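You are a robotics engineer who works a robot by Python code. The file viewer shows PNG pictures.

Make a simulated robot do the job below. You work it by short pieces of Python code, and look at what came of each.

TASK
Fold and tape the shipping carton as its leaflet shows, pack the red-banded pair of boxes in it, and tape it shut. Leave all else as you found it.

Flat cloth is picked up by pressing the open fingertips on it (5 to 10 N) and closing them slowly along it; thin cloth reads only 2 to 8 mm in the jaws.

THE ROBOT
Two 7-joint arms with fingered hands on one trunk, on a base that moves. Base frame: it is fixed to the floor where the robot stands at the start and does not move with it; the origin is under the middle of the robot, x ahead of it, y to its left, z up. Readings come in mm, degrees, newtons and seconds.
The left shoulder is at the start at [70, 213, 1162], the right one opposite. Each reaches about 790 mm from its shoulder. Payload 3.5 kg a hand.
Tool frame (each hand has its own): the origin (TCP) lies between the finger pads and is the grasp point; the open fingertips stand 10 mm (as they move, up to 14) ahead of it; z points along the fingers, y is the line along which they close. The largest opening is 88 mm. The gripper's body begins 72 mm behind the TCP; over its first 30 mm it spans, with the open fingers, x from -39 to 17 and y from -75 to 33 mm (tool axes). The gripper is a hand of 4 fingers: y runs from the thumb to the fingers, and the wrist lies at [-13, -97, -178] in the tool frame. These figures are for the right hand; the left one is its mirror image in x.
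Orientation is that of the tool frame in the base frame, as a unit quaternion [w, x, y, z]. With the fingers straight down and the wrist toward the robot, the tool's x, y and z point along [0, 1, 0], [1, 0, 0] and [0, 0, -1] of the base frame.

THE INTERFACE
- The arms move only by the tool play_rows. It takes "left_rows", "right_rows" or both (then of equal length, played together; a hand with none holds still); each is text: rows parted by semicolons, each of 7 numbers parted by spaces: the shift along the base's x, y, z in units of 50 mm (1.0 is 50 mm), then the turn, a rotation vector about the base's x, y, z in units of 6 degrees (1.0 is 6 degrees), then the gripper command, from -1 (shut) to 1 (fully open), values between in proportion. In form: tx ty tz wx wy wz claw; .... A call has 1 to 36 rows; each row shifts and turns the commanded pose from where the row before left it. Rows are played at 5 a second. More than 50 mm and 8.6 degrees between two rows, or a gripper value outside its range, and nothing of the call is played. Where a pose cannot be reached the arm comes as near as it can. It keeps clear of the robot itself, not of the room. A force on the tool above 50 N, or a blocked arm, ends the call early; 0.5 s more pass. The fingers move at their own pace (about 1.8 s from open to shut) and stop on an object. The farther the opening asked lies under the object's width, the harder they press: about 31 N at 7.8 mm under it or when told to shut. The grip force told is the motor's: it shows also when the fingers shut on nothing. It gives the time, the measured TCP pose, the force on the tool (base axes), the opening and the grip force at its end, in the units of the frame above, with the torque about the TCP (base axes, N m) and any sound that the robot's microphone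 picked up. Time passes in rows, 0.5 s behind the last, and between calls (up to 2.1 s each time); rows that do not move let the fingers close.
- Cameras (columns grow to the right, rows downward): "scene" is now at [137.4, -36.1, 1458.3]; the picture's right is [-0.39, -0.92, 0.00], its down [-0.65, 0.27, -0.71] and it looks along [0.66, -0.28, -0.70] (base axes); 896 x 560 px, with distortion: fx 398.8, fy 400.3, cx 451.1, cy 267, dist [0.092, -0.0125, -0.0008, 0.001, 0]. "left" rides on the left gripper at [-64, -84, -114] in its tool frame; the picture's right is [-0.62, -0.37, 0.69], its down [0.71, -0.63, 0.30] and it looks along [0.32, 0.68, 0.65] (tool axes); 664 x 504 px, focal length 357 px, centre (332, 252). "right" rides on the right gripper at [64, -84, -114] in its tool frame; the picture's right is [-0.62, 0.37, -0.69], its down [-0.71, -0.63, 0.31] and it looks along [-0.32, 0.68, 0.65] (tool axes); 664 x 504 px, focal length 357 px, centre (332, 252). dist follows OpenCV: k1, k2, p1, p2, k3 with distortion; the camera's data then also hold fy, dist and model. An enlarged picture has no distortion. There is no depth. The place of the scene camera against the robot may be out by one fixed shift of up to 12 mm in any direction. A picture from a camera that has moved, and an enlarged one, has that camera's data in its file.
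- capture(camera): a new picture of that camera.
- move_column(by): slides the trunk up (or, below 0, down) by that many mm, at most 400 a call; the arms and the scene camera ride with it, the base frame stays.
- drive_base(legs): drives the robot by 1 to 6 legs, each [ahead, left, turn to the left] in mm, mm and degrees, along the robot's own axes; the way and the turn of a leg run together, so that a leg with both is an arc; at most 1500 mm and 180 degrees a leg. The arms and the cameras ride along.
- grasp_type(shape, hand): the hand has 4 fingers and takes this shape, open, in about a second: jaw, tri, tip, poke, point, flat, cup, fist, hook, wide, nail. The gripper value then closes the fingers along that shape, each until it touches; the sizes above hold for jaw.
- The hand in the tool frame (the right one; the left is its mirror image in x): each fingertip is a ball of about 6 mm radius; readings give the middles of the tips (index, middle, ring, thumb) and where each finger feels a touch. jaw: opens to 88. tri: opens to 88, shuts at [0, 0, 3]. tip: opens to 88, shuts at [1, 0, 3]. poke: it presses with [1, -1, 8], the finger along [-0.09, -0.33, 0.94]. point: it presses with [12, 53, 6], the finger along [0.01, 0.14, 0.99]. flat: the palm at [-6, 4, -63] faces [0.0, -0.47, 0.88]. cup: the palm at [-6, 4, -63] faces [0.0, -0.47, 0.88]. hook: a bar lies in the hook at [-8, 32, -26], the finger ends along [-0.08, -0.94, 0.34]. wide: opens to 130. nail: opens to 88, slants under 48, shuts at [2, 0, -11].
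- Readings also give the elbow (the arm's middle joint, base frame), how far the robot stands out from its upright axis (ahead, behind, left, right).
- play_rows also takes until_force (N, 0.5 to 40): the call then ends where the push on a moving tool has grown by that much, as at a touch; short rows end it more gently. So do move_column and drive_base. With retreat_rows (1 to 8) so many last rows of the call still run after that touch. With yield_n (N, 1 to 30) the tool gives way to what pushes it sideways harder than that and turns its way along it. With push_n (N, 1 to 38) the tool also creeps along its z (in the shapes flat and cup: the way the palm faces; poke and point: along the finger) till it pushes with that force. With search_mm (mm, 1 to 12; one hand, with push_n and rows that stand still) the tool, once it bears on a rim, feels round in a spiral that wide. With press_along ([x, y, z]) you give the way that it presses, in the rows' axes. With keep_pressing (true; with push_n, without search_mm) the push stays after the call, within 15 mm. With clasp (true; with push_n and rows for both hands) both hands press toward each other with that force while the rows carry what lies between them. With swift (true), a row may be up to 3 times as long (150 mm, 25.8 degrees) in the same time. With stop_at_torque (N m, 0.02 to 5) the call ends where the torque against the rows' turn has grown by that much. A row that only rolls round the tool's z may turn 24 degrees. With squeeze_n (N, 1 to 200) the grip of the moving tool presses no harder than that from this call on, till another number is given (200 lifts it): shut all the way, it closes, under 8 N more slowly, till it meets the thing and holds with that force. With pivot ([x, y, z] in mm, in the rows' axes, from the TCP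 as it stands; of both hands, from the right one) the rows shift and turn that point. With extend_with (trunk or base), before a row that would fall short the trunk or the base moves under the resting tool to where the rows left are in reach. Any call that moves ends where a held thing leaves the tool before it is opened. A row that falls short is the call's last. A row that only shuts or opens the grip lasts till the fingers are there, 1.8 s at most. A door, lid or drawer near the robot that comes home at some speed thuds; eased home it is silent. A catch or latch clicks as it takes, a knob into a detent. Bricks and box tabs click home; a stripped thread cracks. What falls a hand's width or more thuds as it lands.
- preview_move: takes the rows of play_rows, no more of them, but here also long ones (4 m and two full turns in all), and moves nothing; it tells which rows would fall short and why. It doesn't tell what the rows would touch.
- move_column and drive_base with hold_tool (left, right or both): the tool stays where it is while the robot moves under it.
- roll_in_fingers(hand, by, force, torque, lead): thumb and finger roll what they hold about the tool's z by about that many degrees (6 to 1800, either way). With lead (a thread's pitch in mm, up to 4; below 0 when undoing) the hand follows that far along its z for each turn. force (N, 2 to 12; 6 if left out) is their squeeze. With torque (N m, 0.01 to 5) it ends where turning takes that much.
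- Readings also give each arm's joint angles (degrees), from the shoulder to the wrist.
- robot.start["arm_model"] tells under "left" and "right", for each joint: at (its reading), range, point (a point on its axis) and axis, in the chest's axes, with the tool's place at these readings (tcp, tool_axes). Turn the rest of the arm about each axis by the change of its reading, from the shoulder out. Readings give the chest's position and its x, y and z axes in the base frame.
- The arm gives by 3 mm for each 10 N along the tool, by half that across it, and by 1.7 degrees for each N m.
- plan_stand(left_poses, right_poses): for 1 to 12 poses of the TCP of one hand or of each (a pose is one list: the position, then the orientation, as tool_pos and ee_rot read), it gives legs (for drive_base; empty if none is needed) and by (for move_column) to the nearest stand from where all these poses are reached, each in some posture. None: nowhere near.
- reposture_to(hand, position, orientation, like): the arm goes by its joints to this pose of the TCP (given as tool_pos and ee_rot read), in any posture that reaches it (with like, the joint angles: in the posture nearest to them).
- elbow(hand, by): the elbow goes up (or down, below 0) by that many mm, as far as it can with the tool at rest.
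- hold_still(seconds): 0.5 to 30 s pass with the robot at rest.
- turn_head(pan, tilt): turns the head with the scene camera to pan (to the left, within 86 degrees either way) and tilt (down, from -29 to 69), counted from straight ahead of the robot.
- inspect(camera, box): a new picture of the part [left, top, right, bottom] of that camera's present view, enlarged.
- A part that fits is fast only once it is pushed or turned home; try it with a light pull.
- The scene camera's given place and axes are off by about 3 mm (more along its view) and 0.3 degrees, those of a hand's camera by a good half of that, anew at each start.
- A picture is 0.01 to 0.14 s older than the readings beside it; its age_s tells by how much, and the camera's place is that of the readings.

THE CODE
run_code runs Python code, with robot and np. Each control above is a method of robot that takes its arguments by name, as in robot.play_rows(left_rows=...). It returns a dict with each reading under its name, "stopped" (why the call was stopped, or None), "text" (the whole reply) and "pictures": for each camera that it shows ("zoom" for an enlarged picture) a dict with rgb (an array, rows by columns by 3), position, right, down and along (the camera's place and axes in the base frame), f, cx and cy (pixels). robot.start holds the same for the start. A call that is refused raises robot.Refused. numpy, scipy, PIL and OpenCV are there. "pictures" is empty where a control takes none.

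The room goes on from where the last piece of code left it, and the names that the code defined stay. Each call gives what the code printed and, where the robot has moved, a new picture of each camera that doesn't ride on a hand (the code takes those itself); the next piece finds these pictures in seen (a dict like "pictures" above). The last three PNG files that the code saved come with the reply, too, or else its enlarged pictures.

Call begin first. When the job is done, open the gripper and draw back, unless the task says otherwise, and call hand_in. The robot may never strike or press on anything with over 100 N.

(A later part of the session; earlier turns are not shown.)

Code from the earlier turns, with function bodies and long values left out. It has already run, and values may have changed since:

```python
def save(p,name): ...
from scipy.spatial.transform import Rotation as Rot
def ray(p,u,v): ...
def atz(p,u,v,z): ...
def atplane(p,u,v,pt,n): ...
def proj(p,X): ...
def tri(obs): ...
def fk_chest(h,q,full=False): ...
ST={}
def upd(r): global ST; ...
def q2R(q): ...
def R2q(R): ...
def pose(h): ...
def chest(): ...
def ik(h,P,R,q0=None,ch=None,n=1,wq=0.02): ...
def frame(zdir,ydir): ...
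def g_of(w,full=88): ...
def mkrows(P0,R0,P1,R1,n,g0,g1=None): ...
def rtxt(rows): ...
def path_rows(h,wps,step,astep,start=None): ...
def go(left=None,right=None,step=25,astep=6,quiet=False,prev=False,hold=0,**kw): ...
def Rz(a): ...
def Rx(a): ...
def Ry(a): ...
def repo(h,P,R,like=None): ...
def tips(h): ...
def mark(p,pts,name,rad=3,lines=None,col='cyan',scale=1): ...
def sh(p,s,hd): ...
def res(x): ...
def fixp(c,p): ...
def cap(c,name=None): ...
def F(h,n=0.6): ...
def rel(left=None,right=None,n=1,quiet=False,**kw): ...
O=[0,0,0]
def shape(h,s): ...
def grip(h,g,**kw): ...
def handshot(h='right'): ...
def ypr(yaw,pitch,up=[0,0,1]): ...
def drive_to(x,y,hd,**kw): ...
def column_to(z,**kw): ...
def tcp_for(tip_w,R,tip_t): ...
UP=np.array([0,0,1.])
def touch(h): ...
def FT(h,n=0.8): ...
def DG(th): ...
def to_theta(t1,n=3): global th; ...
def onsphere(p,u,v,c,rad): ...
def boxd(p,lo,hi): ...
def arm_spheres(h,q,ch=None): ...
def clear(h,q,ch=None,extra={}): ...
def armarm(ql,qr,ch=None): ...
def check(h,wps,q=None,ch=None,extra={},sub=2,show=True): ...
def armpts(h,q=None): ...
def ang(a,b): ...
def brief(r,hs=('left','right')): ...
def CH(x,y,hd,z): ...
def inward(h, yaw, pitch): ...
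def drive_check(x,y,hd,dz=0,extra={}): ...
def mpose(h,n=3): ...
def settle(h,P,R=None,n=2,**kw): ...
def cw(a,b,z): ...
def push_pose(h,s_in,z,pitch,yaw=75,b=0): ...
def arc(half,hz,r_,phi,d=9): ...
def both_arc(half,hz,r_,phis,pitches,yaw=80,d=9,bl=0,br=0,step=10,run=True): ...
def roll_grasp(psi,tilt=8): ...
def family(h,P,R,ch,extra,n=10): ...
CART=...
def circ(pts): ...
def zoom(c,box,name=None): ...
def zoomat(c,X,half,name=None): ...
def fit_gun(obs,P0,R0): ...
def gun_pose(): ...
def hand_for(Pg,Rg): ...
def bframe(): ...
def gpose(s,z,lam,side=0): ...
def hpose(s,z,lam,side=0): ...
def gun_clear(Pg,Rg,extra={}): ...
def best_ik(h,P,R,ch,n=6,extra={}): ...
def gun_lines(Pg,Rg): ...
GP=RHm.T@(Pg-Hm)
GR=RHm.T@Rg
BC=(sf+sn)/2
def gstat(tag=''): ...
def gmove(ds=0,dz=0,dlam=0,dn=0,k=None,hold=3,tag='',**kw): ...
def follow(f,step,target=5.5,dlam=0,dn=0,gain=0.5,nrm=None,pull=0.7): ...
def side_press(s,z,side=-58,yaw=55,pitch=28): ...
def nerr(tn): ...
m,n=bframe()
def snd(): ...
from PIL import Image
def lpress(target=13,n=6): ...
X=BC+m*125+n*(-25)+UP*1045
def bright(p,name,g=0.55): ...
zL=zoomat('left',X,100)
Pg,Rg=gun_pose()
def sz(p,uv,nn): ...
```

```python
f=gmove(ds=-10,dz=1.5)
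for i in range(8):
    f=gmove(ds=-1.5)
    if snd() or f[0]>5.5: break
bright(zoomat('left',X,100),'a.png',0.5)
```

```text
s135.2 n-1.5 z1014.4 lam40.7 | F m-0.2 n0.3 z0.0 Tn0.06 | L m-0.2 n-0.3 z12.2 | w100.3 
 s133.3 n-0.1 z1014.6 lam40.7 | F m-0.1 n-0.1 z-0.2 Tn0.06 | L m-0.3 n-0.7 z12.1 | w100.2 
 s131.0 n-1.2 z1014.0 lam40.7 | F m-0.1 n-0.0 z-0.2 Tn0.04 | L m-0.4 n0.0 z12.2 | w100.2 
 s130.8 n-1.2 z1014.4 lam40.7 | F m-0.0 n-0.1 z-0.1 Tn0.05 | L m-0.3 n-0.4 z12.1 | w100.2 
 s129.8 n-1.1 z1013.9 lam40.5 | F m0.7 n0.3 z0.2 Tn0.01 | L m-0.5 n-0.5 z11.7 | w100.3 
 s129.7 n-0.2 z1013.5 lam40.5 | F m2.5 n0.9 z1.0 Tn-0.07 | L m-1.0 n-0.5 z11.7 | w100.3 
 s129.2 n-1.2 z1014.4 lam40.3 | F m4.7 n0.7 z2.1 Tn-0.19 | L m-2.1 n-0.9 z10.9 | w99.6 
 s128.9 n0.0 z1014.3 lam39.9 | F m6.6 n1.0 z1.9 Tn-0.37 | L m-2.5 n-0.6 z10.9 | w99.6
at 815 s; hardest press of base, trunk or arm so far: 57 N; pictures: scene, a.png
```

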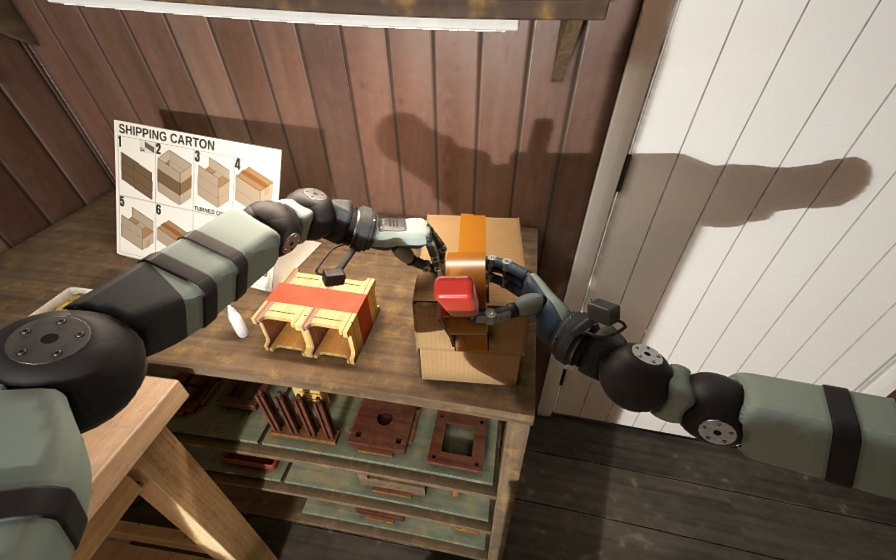

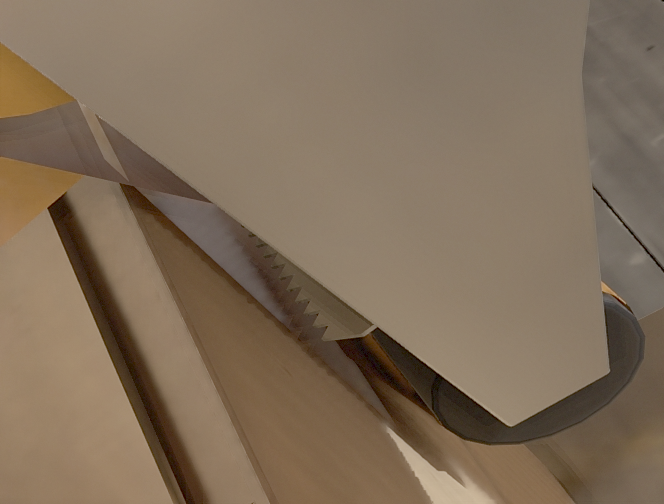

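```python
lpress(16)
for i in range(4):
    f=gmove(dz=-2,ds=0.3)
    if snd() or f[0]>11: break
bright(zoomat('left',X,100),'a.png',0.5)
```

```text
lpress s129.5 n-2.2 z1014.3 lam40.0 | F m7.1 n0.6 z1.9 Tn-0.36 | L m-2.7 n-0.8 z15.2 | w100.1 
 s128.3 n-1.3 z1013.0 lam40.1 | F m7.4 n1.8 z3.7 Tn-0.36 | L m-2.9 n-1.2 z14.9 | w99.9 
 s130.1 n-0.2 z1012.4 lam40.2 | F m7.0 n2.2 z5.9 Tn-0.28 | L m-3.3 n-1.4 z14.8 | w99.9 
 s129.4 n-2.7 z1011.0 lam40.2 | F m7.7 n2.8 z5.9 Tn-0.37 | L m-3.7 n-1.6 z15.0 | w99.8 
 s130.0 n-2.1 z1009.4 lam40.3 | F m7.4 n1.8 z5.7 Tn-0.26 | L m-3.1 n-1.5 z14.5 | w99.9
at 822 s; hardest press of base, trunk or arm so far: 57 N; pictures: scene, a.png
```

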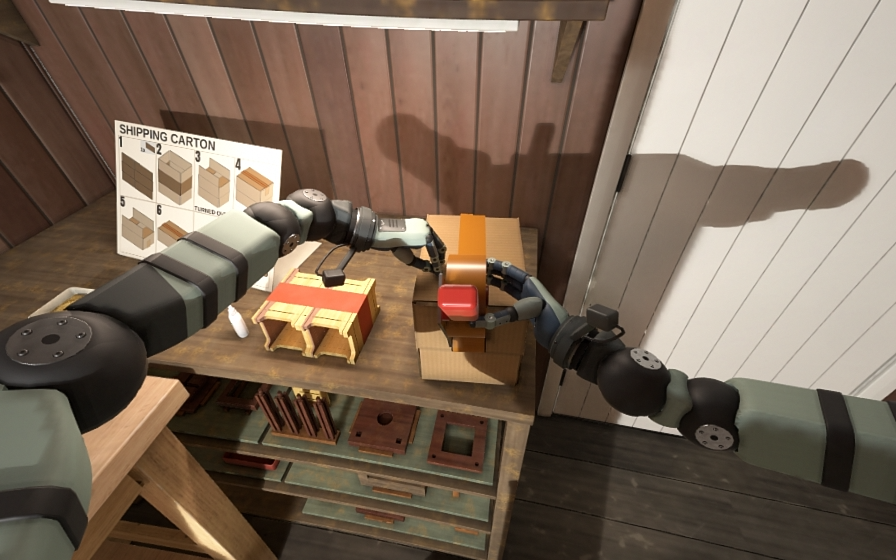

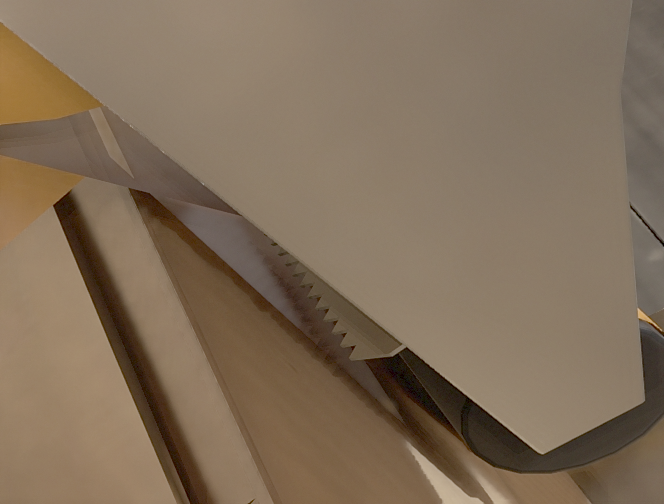

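```python
f=gmove(ds=8,dz=4,tag='off')
f=gmove(dz=9,dlam=-3,tag='up')
for i in range(10):
    f=gmove(ds=-1.5)
    if snd() or f[0]>8: break
bright(zoomat('left',X,100),'a.png',0.5)
```

```text
off s134.5 n-0.5 z1010.0 lam40.6 | F m1.3 n-0.2 z0.3 Tn0.05 | L m-0.3 n-0.5 z16.0 | w99.9 
up s133.8 n-1.2 z1018.8 lam37.8 | F m-0.1 n0.1 z0.1 Tn0.07 | L m-0.6 n-1.2 z16.1 | w99.8 
 s131.6 n-1.1 z1019.0 lam37.8 | F m-0.0 n0.0 z-0.1 Tn0.05 | L m-0.3 n-0.8 z15.9 | w99.8 
 s130.2 n0.3 z1019.2 lam37.8 | F m-0.1 n0.2 z0.4 Tn0.05 | L m-0.8 n-0.5 z16.0 | w99.8 
 s130.5 n0.9 z1019.0 lam37.5 | F m1.9 n0.3 z0.7 Tn-0.09 | L m-1.6 n-0.6 z15.7 | w99.8 
 s130.4 n-0.3 z1019.1 lam37.5 | F m3.3 n1.2 z2.1 Tn-0.15 | L m-1.9 n-0.2 z15.5 | w99.8 
 s130.5 n-0.1 z1019.0 lam37.3 | F m4.1 n1.0 z2.0 Tn-0.24 | L m-1.9 n-0.7 z15.1 | w99.5 
 s129.3 n-0.4 z1019.7 lam37.1 | F m5.7 n1.4 z2.8 Tn-0.34 | L m-3.1 n-0.4 z15.2 | w99.2 
 s129.1 n-0.7 z1019.3 lam36.9 | F m7.0 n1.8 z3.3 Tn-0.47 | L m-2.8 n-0.6 z14.9 | w99.2 
 s129.5 n-0.6 z1019.3 lam36.6 | F m9.3 n1.6 z3.3 Tn-0.63 | L m-3.8 n-0.9 z14.6 | w99.2
at 832 s; hardest press of base, trunk or arm so far: 57 N; pictures: scene, a.png
```

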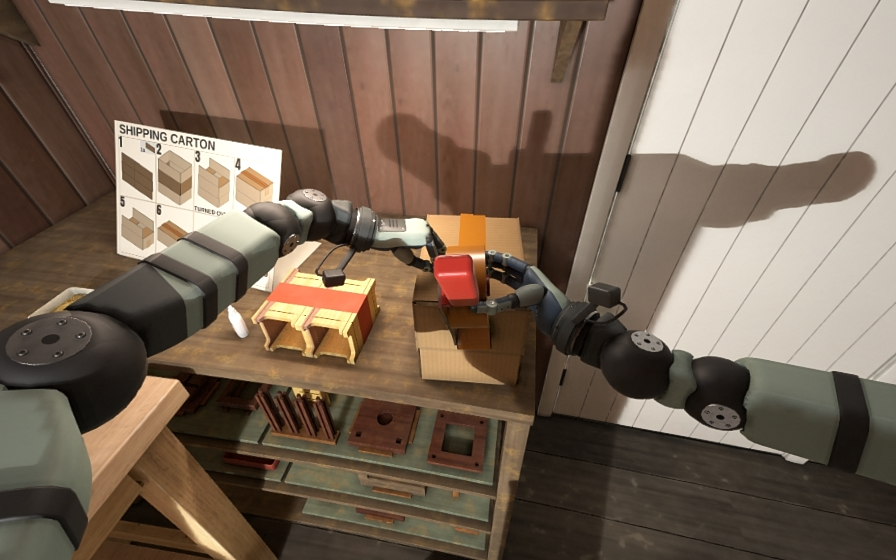

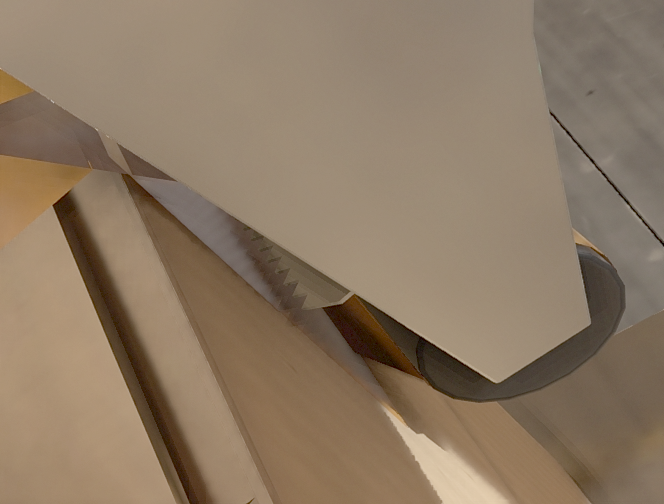

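```python
f=gmove(ds=7,tag='off')
f=gmove(dz=-7,dlam=6.5,tag='down')
for i in range(5):
    f=gmove(ds=-1.5)
    if f[0]>3.5: break
for i in range(7):
    f=gmove(dz=-2.5,ds=float(np.clip((f[0]-6)*0.5,-1,2)))
    if any('rip' not in s for s in snd()): break
bright(zoomat('left',X,100),'a.png',0.5)
```

```text
off s131.6 n-1.0 z1020.6 lam37.2 | F m4.0 n-0.1 z2.1 Tn-0.27 | L m-2.1 n-0.6 z15.8 | w99.6 ['heard: snap']
down s130.0 n-0.7 z1010.9 lam44.2 | F m0.9 n-0.1 z0.2 Tn-0.05 | L m-0.4 n-0.8 z16.1 | w100.4 
 s127.4 n-0.1 z1011.1 lam44.2 | F m1.3 n-0.2 z-0.1 Tn-0.06 | L m-0.6 n-0.4 z15.9 | w100.7 
 s128.1 n-3.4 z1010.4 lam44.0 | F m2.8 n0.3 z0.7 Tn-0.10 | L m-1.6 n-0.4 z15.6 | w100.7 
 s127.1 n-1.7 z1011.4 lam43.9 | F m4.2 n0.2 z0.4 Tn-0.19 | L m-1.9 n-0.4 z15.4 | w100.7 
 s125.2 n-0.8 z1011.6 lam43.9 | F m6.0 n1.7 z3.4 Tn-0.25 | L m-2.8 n-1.2 z14.9 | w100.7 
 s127.9 n-1.8 z1009.3 lam44.0 | F m5.6 n1.9 z3.6 Tn-0.21 | L m-2.5 n-1.1 z15.0 | w100.4 
 s127.6 n-2.7 z1007.6 lam44.1 | F m6.5 n1.9 z4.4 Tn-0.20 | L m-3.2 n-1.3 z14.5 | w100.9 
 s127.7 n-1.5 z1006.0 lam44.2 | F m6.8 n1.7 z4.7 Tn-0.18 | L m-2.8 n-1.3 z14.7 | w100.9 
 s127.9 n-4.0 z1003.7 lam44.1 | F m8.2 n1.2 z5.8 Tn-0.26 | L m-4.1 n-1.2 z14.5 | w101.0 
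 s129.0 n-2.8 z1001.2 lam44.2 | F m7.7 n0.1 z6.6 Tn-0.16 | L m-3.4 n-0.6 z15.3 | w101.0 
 s130.5 n-3.4 z999.4 lam44.3 | F m8.1 n0.8 z7.1 Tn-0.14 | L m-3.9 n-0.3 z14.8 | w101.0
at 844 s; hardest press of base, trunk or arm so far: 57 N; pictures: scene, a.png
```

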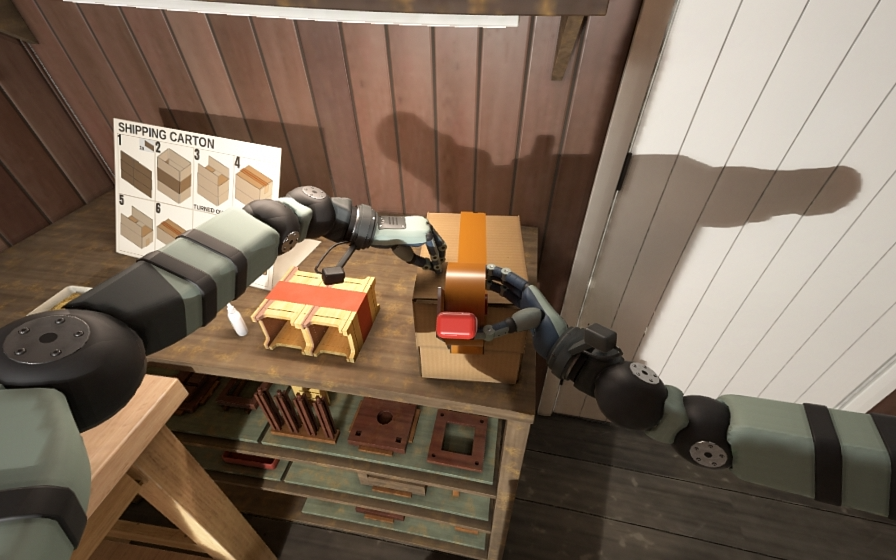

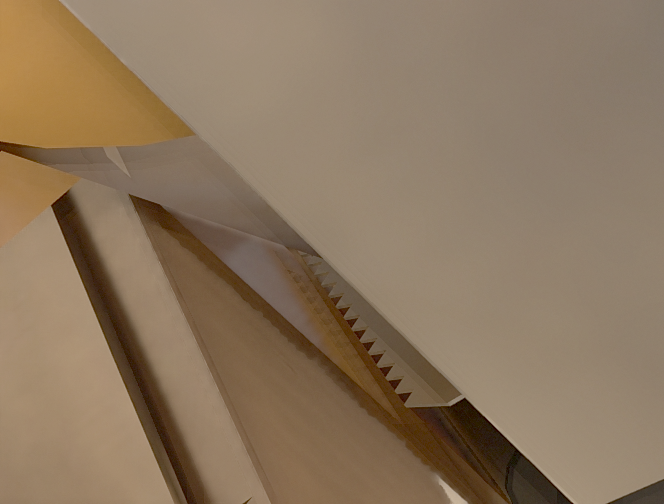

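```python
f=gmove(ds=8,dz=2); f=gmove(ds=8); f=gmove(ds=8)
bright(zoomat('left',X,110),'a.png',0.5)
```

```text
s132.9 n-0.3 z996.3 lam44.3 | F m2.0 n-0.4 z1.4 Tn0.01 | L m-0.9 n-0.3 z16.0 | w101.0 
 s141.6 n0.2 z996.4 lam44.3 | F m-0.1 n-0.2 z0.4 Tn0.04 | L m-1.0 n-0.3 z15.8 | w100.5 
 s149.8 n-0.5 z996.8 lam44.3 | F m-0.2 n-0.3 z-0.4 Tn0.03 | L m-0.7 n-0.5 z16.3 | w100.5
at 848 s; hardest press of base, trunk or arm so far: 57 N; pictures: scene, a.png
```

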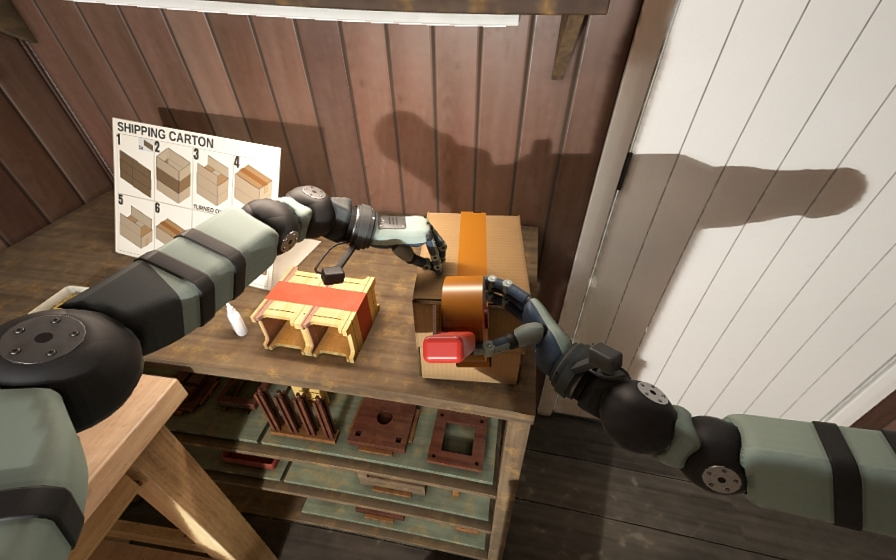

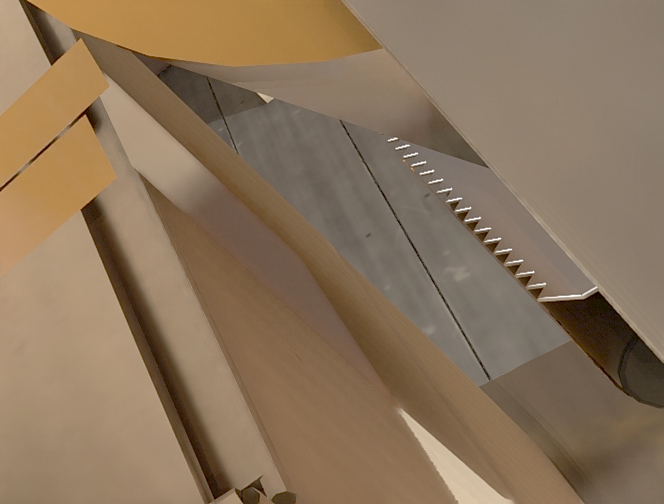

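```python
rel(left=[([0,0,8],O,None,3),([0,0,30],O,None,3),(O,O,None,2)])
wps=[hpose(200,1020,45,0),hpose(230,1060,45,120)]
check('right',wps); print([gun_clear(*gpose(200,1020,45,0)),gun_clear(*gpose(230,1060,45,120))])
go(right=wps,step=20,hold=2)
zoomat('scene',BC+UP*1030,85,'a.png'); cap('left','b.png')
```

```text
L P[ 786.8 -172.  1109.4] z[-0.43 -0.13 -0.89] y[-0.84 -0.29  0.45] F[-0.8  0.2 -0.1] T[0.03, 0.0, -0.01] w0.0 gf11.8 el[ 995  162 1252] q[104  16  68  49  11 -57 -90]
  | left_mean force: [0.05, -0.01, 0.28]
  | right_touch: [[4.5, 52.2, -7.1], [-8.5, 54.3, -0.4], [-22.6, 51.9, -8.1], [-0.3, -51.3, -14.4]]
r [ 704.    2. 1145.] err 0 q [ 87  65  64 141 -36  28 -29] el [ 248  120 1173] (212, 'palm', 'bench')
r [ 582.   23. 1185.] err 19 q [151  41 -33 142 -82  -2 -10] el [ 293  154 1367] (246, 'palm', 'bench')
[(216, 'bench'), (262, 'bench')]
R P[ 674.6    5.1 1153.9] z[1.   0.02 0.06] y[ 0.01 -1.    0.04] F[ 0.6  0.2 -4.4] T[-0.04, 0.06, 0.02] w99.3 gf31.4 el[ 218  158 1175] q[ 87  74  66 145 -30  24 -26]
  | right_touch: [[5.5, 52.6, -6.1], [-8.3, 54.2, 1.6], [-23.3, 51.8, -7.5], [0.0, -51.1, -13.7]]
  | right hand out of reach, approached as far as the arm can: row 5 (row 5: joint 4 at its end (1 is at the shoulder); short by 7.0 mm and 0.0 degrees)
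at 855 s; hardest press of base, trunk or arm so far: 57 N; pictures: scene, a.png, b.png
```

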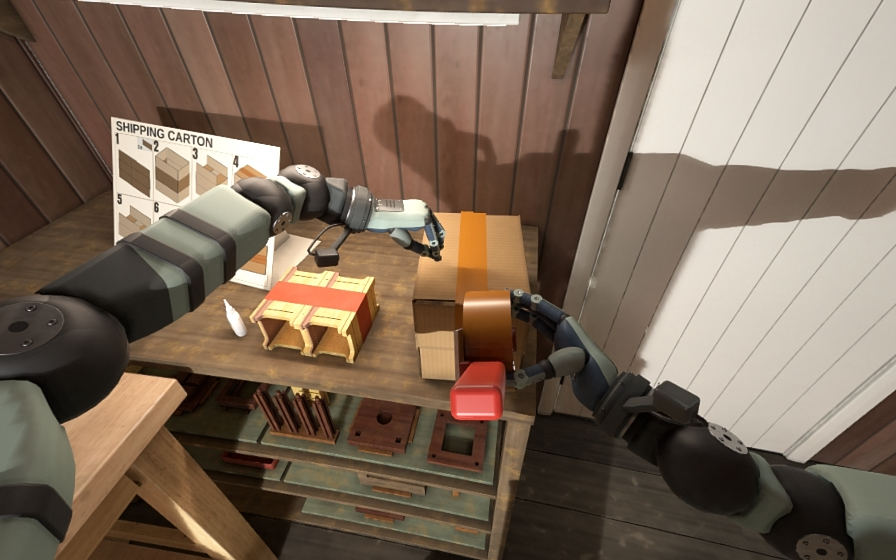

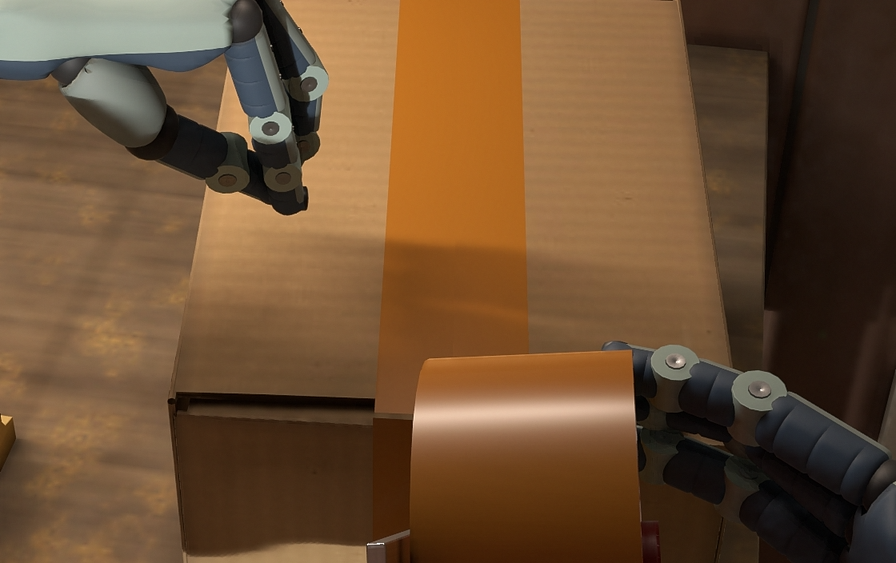

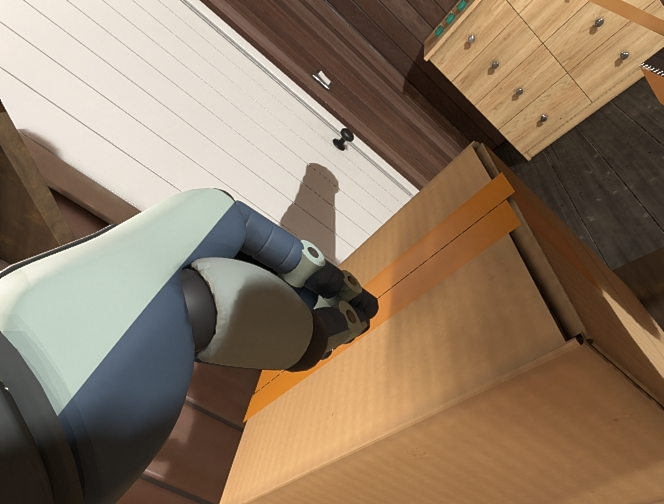

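```python
def sim(h,wps,extra={},q=None,ch=None,start=None,stepmm=40):
    q=np.array(ST[h+'_joint angles']) if q is None else q; P0,R0=pose(h) if start is None else start[:2]; worst=(1e9,); em=0; qs=[]
    for w in wps:
        P1,R1=np.array(w[0],float),w[1]; rv=Rot.from_matrix(R1@R0.T).as_rotvec(); sub=max(1,int(np.ceil(max(np.linalg.norm(P1-P0)/stepmm,np.degrees(np.linalg.norm(rv))/12))))
        for k in range(1,sub+1):
            e,q,pts=ik(h,P0+(P1-P0)*k/sub,Rot.from_rotvec(rv*k/sub).as_matrix()@R0,q0=q,ch=ch)[0]; worst=min(worst,clear(h,q,ch,extra)); em=max(em,e)
        qs.append(np.round(q).astype(int)); P0,R0=P1,R1
    return round(em,1),worst,qs
def sgo(left=None,right=None,extra={},minc=25,**kw):
    for h,w in (('left',left),('right',right)):
        if w is None: continue
        e,c,qs=sim(h,[w] if isinstance(w,tuple) else w,extra); print('sim',h,e,c,qs[-1])
        if e>2.5 or c[0]<minc: raise RuntimeError('not safe')
    return go(left=left,right=right,**kw)
def rf(a,l,z):
    x,y,hd=ST['robot x, y, heading']; return np.array([x,y,0])+Rz(hd)@np.array([a,l,z],float)
def rR(): return Rz(ST['robot x, y, heading'][2]+90)
Pg0=np.array([973.3,-579.5,909.5]); Ph0,Rh0=hand_for(Pg0,np.eye(3)); print(Ph0,Rh0,roll_grasp(-42,-2.5))
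print(sim('left',[([830,-100,1160],pose('left')[1]),(rf(380,260,1170),rR()@inward('left',25,25))],CART))
Rr=Rz(-16)@Rh0; Pn,Rn=pose('right')
print(sim('right',[(Pn+[30,-10,30],Rn),(np.array([720,0,1220]),Rr)],CART))
```

```text
[1044.3 -473.9  921.3] [[ 0.7  0.7  0.1]
 [ 0.7 -0.7 -0. ]
 [ 0.1  0.1 -1. ]] [[ 0.7  0.7  0. ]
 [ 0.7 -0.7 -0. ]
 [ 0.   0.  -1. ]]
(9.4, (80, 'palm', 'ridge'), [array([114,  33,  69,  73,  15, -53, -89]), array([168,  96,  64, 142,  71, -10, -56])])
(53.9, (95, 'palm', 'carton'), [array([134,  28,   3, 141, -80,  33, -14]), array([168, -21, -12,  97, -52, -30,  23])])
at 855 s; hardest press of base, trunk or arm so far: 57 N; pictures: none, as the robot has not moved
```

```python
CART={'carton':([636,-355,880],[828,-100,1078]),'pair':([920,-262,880],[1112,-112,976])}
wl=[([830,-150,1160],pose('left')[1]),(rf(480,290,1170),rR()@inward('left',25,25))]
print(sim('left',wl,CART))
Pt=rf(567,-189,1200)
wr=[(np.array([690,-40,1230]),Rn),(np.array([640,-110,1230]),Rot.from_rotvec(Rot.from_matrix(Rr@Rn.T).as_rotvec()*0.5).as_matrix()@Rn),(Pt,Rr)]
print(sim('right',wr,CART))
P0,R0=Pn,Rn
for P1,R1 in wr:
    rv=Rot.from_matrix(R1@R0.T).as_rotvec()
    for t in (0.25,0.5,0.75,1):
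        P=P0+(P1-P0)*t; R=Rot.from_rotvec(rv*t).as_matrix()@R0; Pg=P+R@GP; print(np.round(Pg),gun_clear(Pg,R@GR,CART),round(float(boxd(Pg,*CART['carton']))))
    P0,R0=P1,R1
```

```text
(0.0, (101, 'palm', 'carton'), [array([109,  22,  68,  51,  13, -62, -89]), array([142,  86,  70, 123,  54,  -3, -70])])
(0.0, (99, 'palm', 'carton'), [array([104,  70,  75, 135,  -8,  25,   0]), array([132,  61,  70, 108,  34, -12, -15]), array([143,  37,  56,  90,  53, -19, -47])])
[ 692.  -30. 1048.] (78, 'carton') 70
[ 696.  -41. 1067.] (84, 'carton') 59
[ 700.  -52. 1086.] (95, 'carton') 48
[ 704.  -64. 1105.] (107, 'carton') 45
[ 669.  -88. 1106.] (95, 'carton') 31
[ 635. -113. 1112.] (87, 'carton') 34
[ 603. -139. 1122.] (82, 'carton') 55
[ 573. -165. 1136.] (83, 'carton') 86
[ 550. -183. 1146.] (84, 'carton') 109
[ 532. -201. 1158.] (88, 'carton') 132
[ 517. -219. 1173.] (89, 'carton') 152
[ 508. -235. 1188.] (82, 'carton') 169
at 855 s; hardest press of base, trunk or arm so far: 57 N; pictures: none, as the robot has not moved
```

```python
wr=[(np.array([685,-25,1250]),Rn),(np.array([635,-95,1250]),wr[1][1]),(Pt,Rr)]
sgo(left=wl,extra=CART,step=25,astep=5,hold=1)
sgo(right=wr,extra=CART,step=20,astep=4,hold=2)
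zoomat('scene',BC+m*120+UP*1030,75,'a.png'); cap('right','b.png')
print(drive_check(920,440,-60,extra=CART))
```

```text
sim left 0.0 (101, 'palm', 'carton') [142  86  70 123  54  -3 -70]
L P[1046.8   47.9 1172.6] z[-0.08 -0.42 -0.9 ] y[-0.17 -0.89  0.43] F[-1.   0.1 -0.2] T[0.01, 0.01, 0.0] w0.0 gf11.9 el[1169  463 1224] q[142  86  69 124  54  -2 -69]
  | right_touch: [[3.8, 51.6, -6.5], [-9.0, 53.8, 0.1], [-22.9, 51.9, -8.6], [-0.3, -51.0, -13.3]]
sim right 1.8 (100, 'palm', 'shelf') [160  11   5  94  -4 -29 -17]
R P[ 603.6 -150.4 1199.1] z[ 0.07 -0.03 -1.  ] y[ 0.52 -0.85  0.06] F[-0.3  0.  -3.6] T[-0.01, -0.01, -0.04] w100.0 gf31.4 el[ 335  122 1372] q[140  39  62  91  58 -16 -49]
  | right_mean force: [0.02, -0.35, -4.34]
  | right_touch: [[3.7, 51.9, -5.8], [-7.7, 53.8, -0.2], [-23.1, 52.0, -8.5], [1.9, -51.3, -12.7]]
(91, 'wr2', 'shelf', 'right')
at 872 s; hardest press of base, trunk or arm so far: 57 N; pictures: scene, a.png, b.png
```

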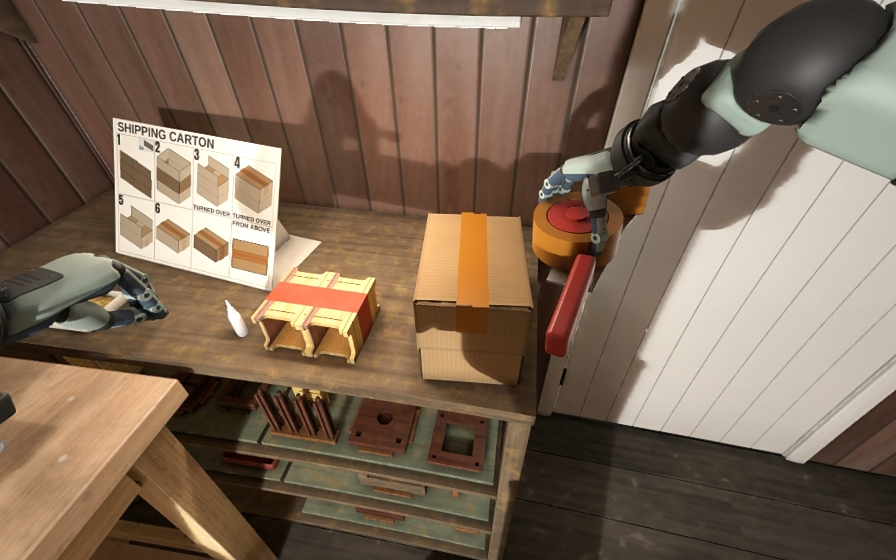

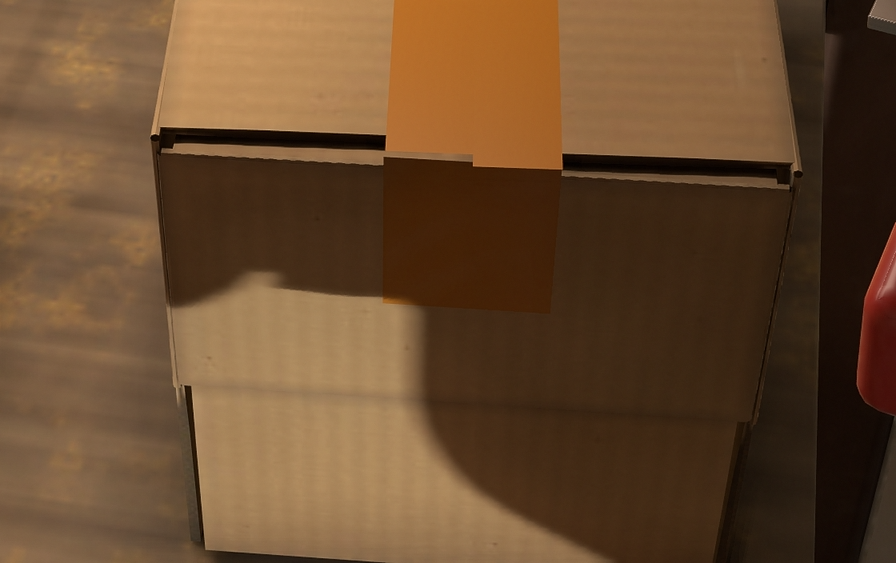

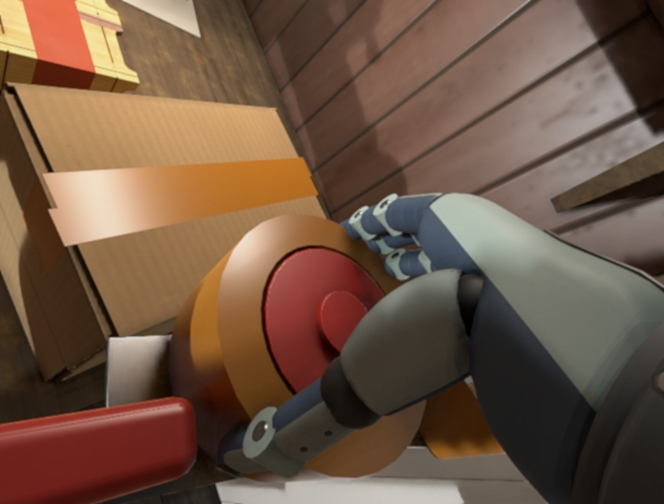

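```python
drive_to(920,440,-60)
upd(robot.turn_head(pan=-10,tilt=42))
print(pose('right')[0],gun_pose()[0],ST['right_joint angles'])
zoomat('scene',np.array([1015,-190,940]),70,'a.png'); zoomat('scene',np.array([1330,-390,1020]),130,'b.png')
```

```text
base [917.8, 441.2, -60.5] None chest [918.0, 438.7, 1195.8]
[1035.3 -145.3 1200.1] [ 964.1 -250.8 1188.7] [139.6, 39.2, 62.4, 90.5, 58.4, -16.6, -48.9]
at 880 s; hardest press of base, trunk or arm so far: 57 N; pictures: scene, a.png, b.png
```

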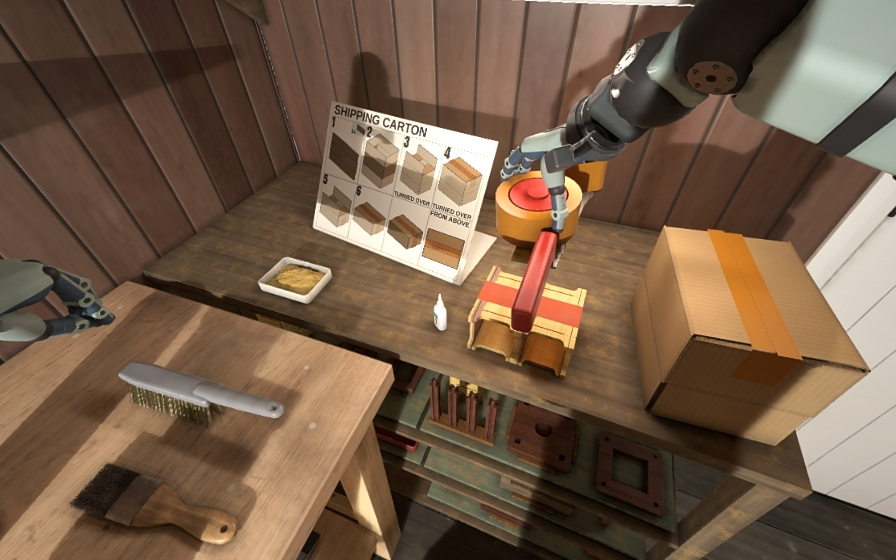

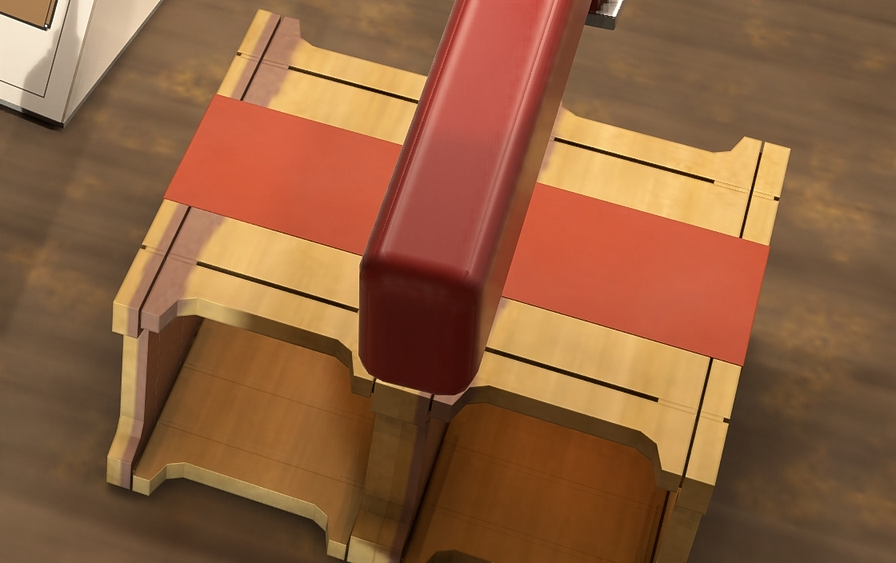

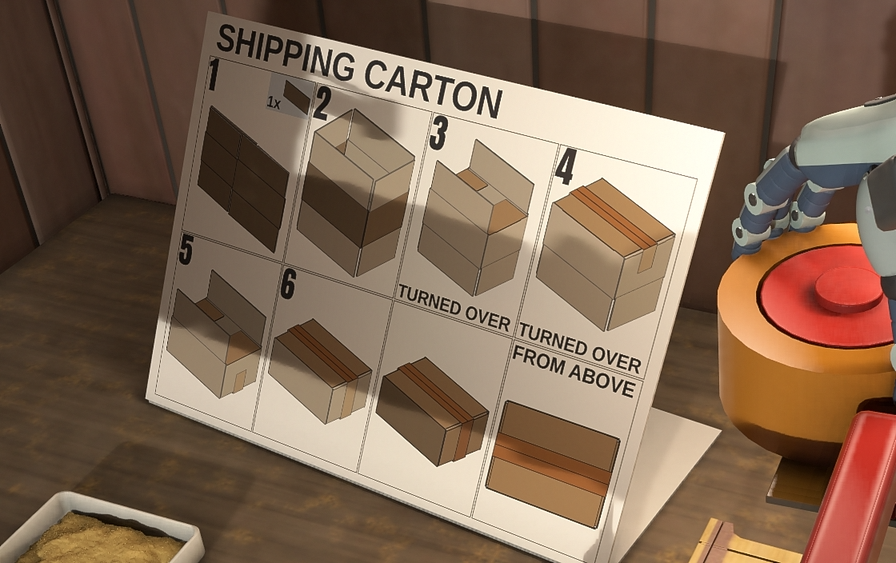

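```python
print(sim('right',[(np.array([1042,-200,1100]),Rh0),(np.array([1044,-274,1036]),Rh0)],CART))
q1=np.array(sim('right',[(np.array([1042,-200,1100]),Rh0),(np.array([1044,-274,1036]),Rh0)],CART)[2][-1],float)
for cz in (1150,1196,1225,1252):
    ch=CH(920,241,-60,cz)
    for zt in (1036,1000,960,921):
        e,q,pts=ik('right',[1044,-474,zt],Rh0,q0=q1,ch=ch)[0]; print(cz,zt,round(e,1),np.round(q).astype(int),np.round(pts[3]),clear('right',q,ch,CART))
```

```text
(0.0, (70, 'palm', 'leaflet'), [array([126,  39,  58,  85,  46, -10, -55]), array([112,  32,  54,  62,  36, -17, -64])])
1150 1036 0.0 [117  31  54  59  40 -22 -64] [ 777. -200. 1256.] (70, 'palm', 'leaflet')
1150 1000 0.0 [113  33  54  61  37 -19 -64] [ 773. -206. 1239.] (67, 'upper', 'carton')
1150 960 0.0 [109  33  54  62  33 -16 -64] [ 772. -212. 1219.] (55, 'upper', 'carton')
1150 921 0.0 [104  33  54  61  29 -13 -65] [ 774. -216. 1198.] (38, 'fore', 'carton')
1196 1036 0.0 [112  33  54  61  36 -18 -64] [ 772. -208. 1280.] (59, 'upper', 'light')
1196 1000 0.0 [108  33  54  62  32 -15 -64] [ 772. -212. 1262.] (70, 'palm', 'leaflet')
1196 960 0.0 [103  33  54  61  28 -13 -65] [ 774. -216. 1240.] (70, 'palm', 'leaflet')
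1196 921 0.0 [ 98  33  54  59  25 -12 -65] [ 780. -219. 1217.] (46, 'fore', 'carton')
1225 1036 0.0 [109  33  54  62  33 -16 -64] [ 772. -211. 1294.] (44, 'upper', 'light')
1225 1000 0.0 [105  33  54  61  29 -14 -65] [ 773. -215. 1275.] (62, 'upper', 'light')
1225 960 0.0 [ 99  33  54  60  26 -12 -65] [ 778. -218. 1252.] (70, 'palm', 'leaflet')
1225 921 0.0 [ 94  32  54  56  22 -11 -66] [ 786. -219. 1228.] (50, 'fore', 'carton')
1252 1036 0.0 [106  33  54  62  30 -14 -64] [ 773. -214. 1307.] (31, 'upper', 'light')
1252 1000 0.0 [101  33  54  60  27 -12 -65] [ 776. -217. 1287.] (51, 'upper', 'light')
1252 960 0.0 [ 96  32  54  57  23 -11 -66] [ 783. -219. 1262.] (70, 'palm', 'leaflet')
1252 921 0.0 [ 90  30  54  53  19 -11 -66] [ 792. -218. 1236.] (52, 'fore', 'carton')
at 880 s; hardest press of base, trunk or arm so far: 57 N; pictures: none, as the robot has not moved
```

```python
def cl(extra=None):
    extra=CART if extra is None else extra
    print('clear L',clear('left',ST['left_joint angles'],None,extra),'R',clear('right',ST['right_joint angles'],None,extra),'arm-arm',armarm(ST['left_joint angles'],ST['right_joint angles']))
sgo(right=[(np.array([1040,-200,1110]),Rh0),(np.array([1042,-274,1045]),Rh0)],extra=CART,step=20,hold=2); cl()
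print(gun_clear(*gun_pose(),CART), drive_check(920,241,-60.5,extra=CART))
zoomat('scene',np.array([1015,-190,980]),90,'a.png')
```

```text
sim right 0.0 (72, 'palm', 'leaflet') [114  33  54  62  37 -18 -64]
R P[1042.8 -273.  1044.7] z[ 0.08 -0.01 -1.  ] y[ 0.73 -0.68  0.06] F[-0.4 -0.1 -3.8] T[-0.02, -0.06, -0.02] w99.4 gf30.6 el[ 764   -4 1289] q[115  33  53  64  36 -18 -62]
  | right_mean force: [0.12, -0.18, -4.47]
  | right_touch: [[4.8, 51.8, -5.3], [-7.3, 54.5, 1.2], [-22.6, 51.8, -8.5], [0.7, -50.5, -12.8]]
clear L (275, 'upper', 'wb') R (72, 'palm', 'leaflet') arm-arm (310, 'upper', 'upper')
(29, 'pair') (42, 'tip', 'leaflet', 'right')
at 886 s; hardest press of base, trunk or arm so far: 57 N; pictures: scene, a.png
```

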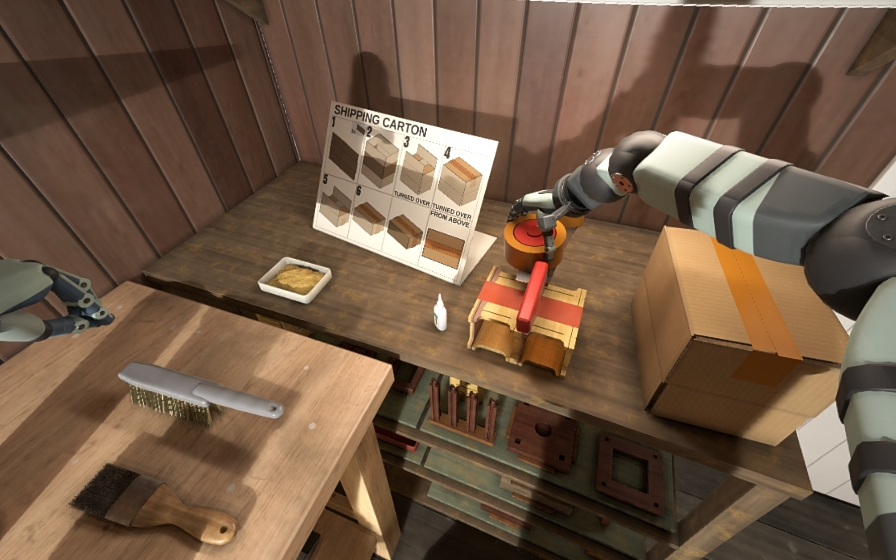

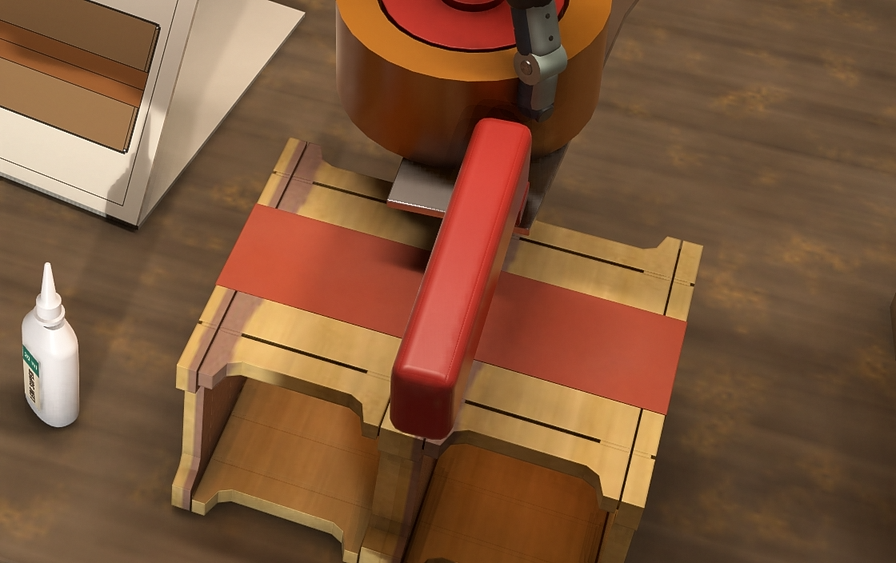

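```python
drive_to(918,340,-60.5); cl(); print(pose('right')[0])
drive_to(918,243,-60.5); cl(); print(pose('right')[0],gun_pose()[0],gun_clear(*gun_pose(),CART))
cap('right','a.png')
```

```text
base [914.4, 338.7, -60.7] None chest [920.2, 336.6, 1194.6]
clear L (275, 'upper', 'wb') R (69, 'fore', 'light') arm-arm (310, 'upper', 'upper')
[1041.8 -374.5 1045.2]
base [923.7, 245.8, -60.6] None chest [923.1, 241.2, 1195.1]
clear L (241, 'palm', 'shelf') R (50, 'upper', 'light') arm-arm (310, 'upper', 'upper')
[1045.8 -470.2 1044.8] [ 974.6 -575.7 1033.1] (39, 'leaflet')
at 892 s; hardest press of base, trunk or arm so far: 57 N; pictures: scene, a.png
```

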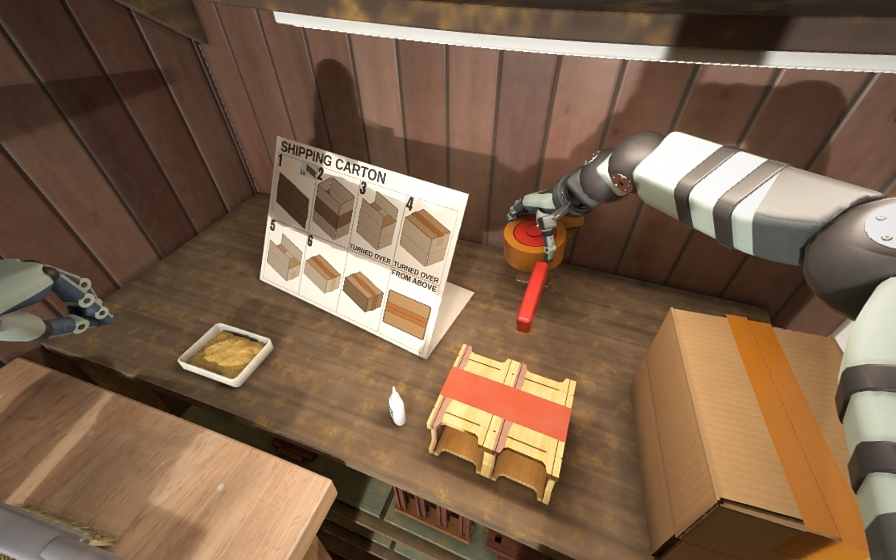

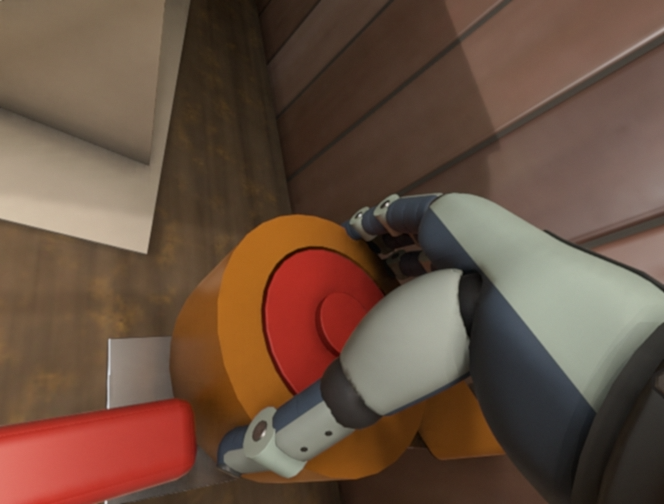

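```python
sgo(right=(np.array([1043,-476,1000]),Rh0),extra=CART,step=15,hold=1); cl()
column_to(1222,hold_tool='right'); cl()
sgo(right=(np.array([1043,-476,940]),Rh0),extra=CART,step=15,hold=2); cl(); print(gun_clear(*gun_pose(),CART))
zoomat('scene',np.array([1020,-420,910]),80,'a.png')
for i in range(14):
    r=rel(right=[([0,0,-2],O,None,1),(O,O,None,3)],quiet=True); fz=r['right_mean force'][2]
    print(pose('right')[0],np.array(r['right_mean force']),r['right_wrist_torque'])
    if fz>0.3: break
cl()
```

```text
sim right 0.0 (64, 'upper', 'light') [109  32  52  61  31 -17 -63]
R P[1043.6 -475.7  999.7] z[ 0.08 -0.01 -1.  ] y[ 0.73 -0.68  0.06] F[-0.3 -0.6 -3.6] T[0.03, -0.06, -0.01] w99.0 gf31.0 el[ 773 -209 1267] q[110  33  52  63  31 -15 -63]
  | right_touch: [[5.1, 52.0, -5.4], [-9.0, 53.6, 0.6], [-22.8, 52.1, -7.8], [0.5, -51.3, -13.7]]
clear L (240, 'palm', 'shelf') R (70, 'palm', 'leaflet') arm-arm (310, 'upper', 'upper')
chest [924.0, 242.2, 1217.4] None
clear L (228, 'palm', 'shelf') R (64, 'upper', 'light') arm-arm (310, 'upper', 'upper')
sim right 0.0 (63, 'fore', 'carton') [ 98  32  52  57  23 -13 -65]
R P[1042.7 -475.5  939.2] z[ 0.08 -0.   -1.  ] y[ 0.74 -0.67  0.06] F[ 0.3 -0.9 -3.5] T[-0.01, -0.07, 0.02] w99.0 gf31.1 el[ 779 -218 1243] q[ 99  32  51  59  22 -12 -64]
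  | right_mean force: [-0.03, -0.22, -4.26]
  | right_touch: [[5.4, 51.9, -5.0], [-9.6, 53.5, 0.6], [-23.2, 51.8, -7.9], [0.3, -51.2, -12.5]]
clear L (228, 'palm', 'shelf') R (62, 'fore', 'carton') arm-arm (310, 'upper', 'upper')
(20, 'bench')
[1042.2 -477.2  937.4] [-0.   0.1 -3.9] [-0.01, -0.06, 0.0]
[1043.3 -475.4  934. ] [-0.2 -0.1 -4.8] [-0.02, -0.05, 0.01]
[1044.3 -475.6  932.5] [ 0.5  0.  -4.1] [-0.01, -0.09, 0.0]
[1043.  -476.6  931.4] [-0.1 -0.3 -4.3] [-0.04, -0.04, -0.01]
[1044.1 -476.1  929.3] [-0.2  0.  -4. ] [-0.04, -0.06, -0.02]
[1042.8 -476.9  928.8] [-0.2 -0.1 -3.5] [0.0, -0.03, 0.0]
[1043.  -476.   927.1] [-0.3 -0.4 -2.2] [0.12, -0.03, 0.01]
[1043.2 -477.   926.2] [-0.7 -0.6 -1.1] [0.16, -0.07, 0.02]
[1042.4 -475.5  924. ] [-0.8 -0.2  0.8] [0.16, -0.07, 0.02]
clear L (227, 'palm', 'shelf') R (51, 'fore', 'carton') arm-arm (310, 'upper', 'upper')
at 910 s; hardest press of base, trunk or arm so far: 57 N; pictures: scene, a.png
```

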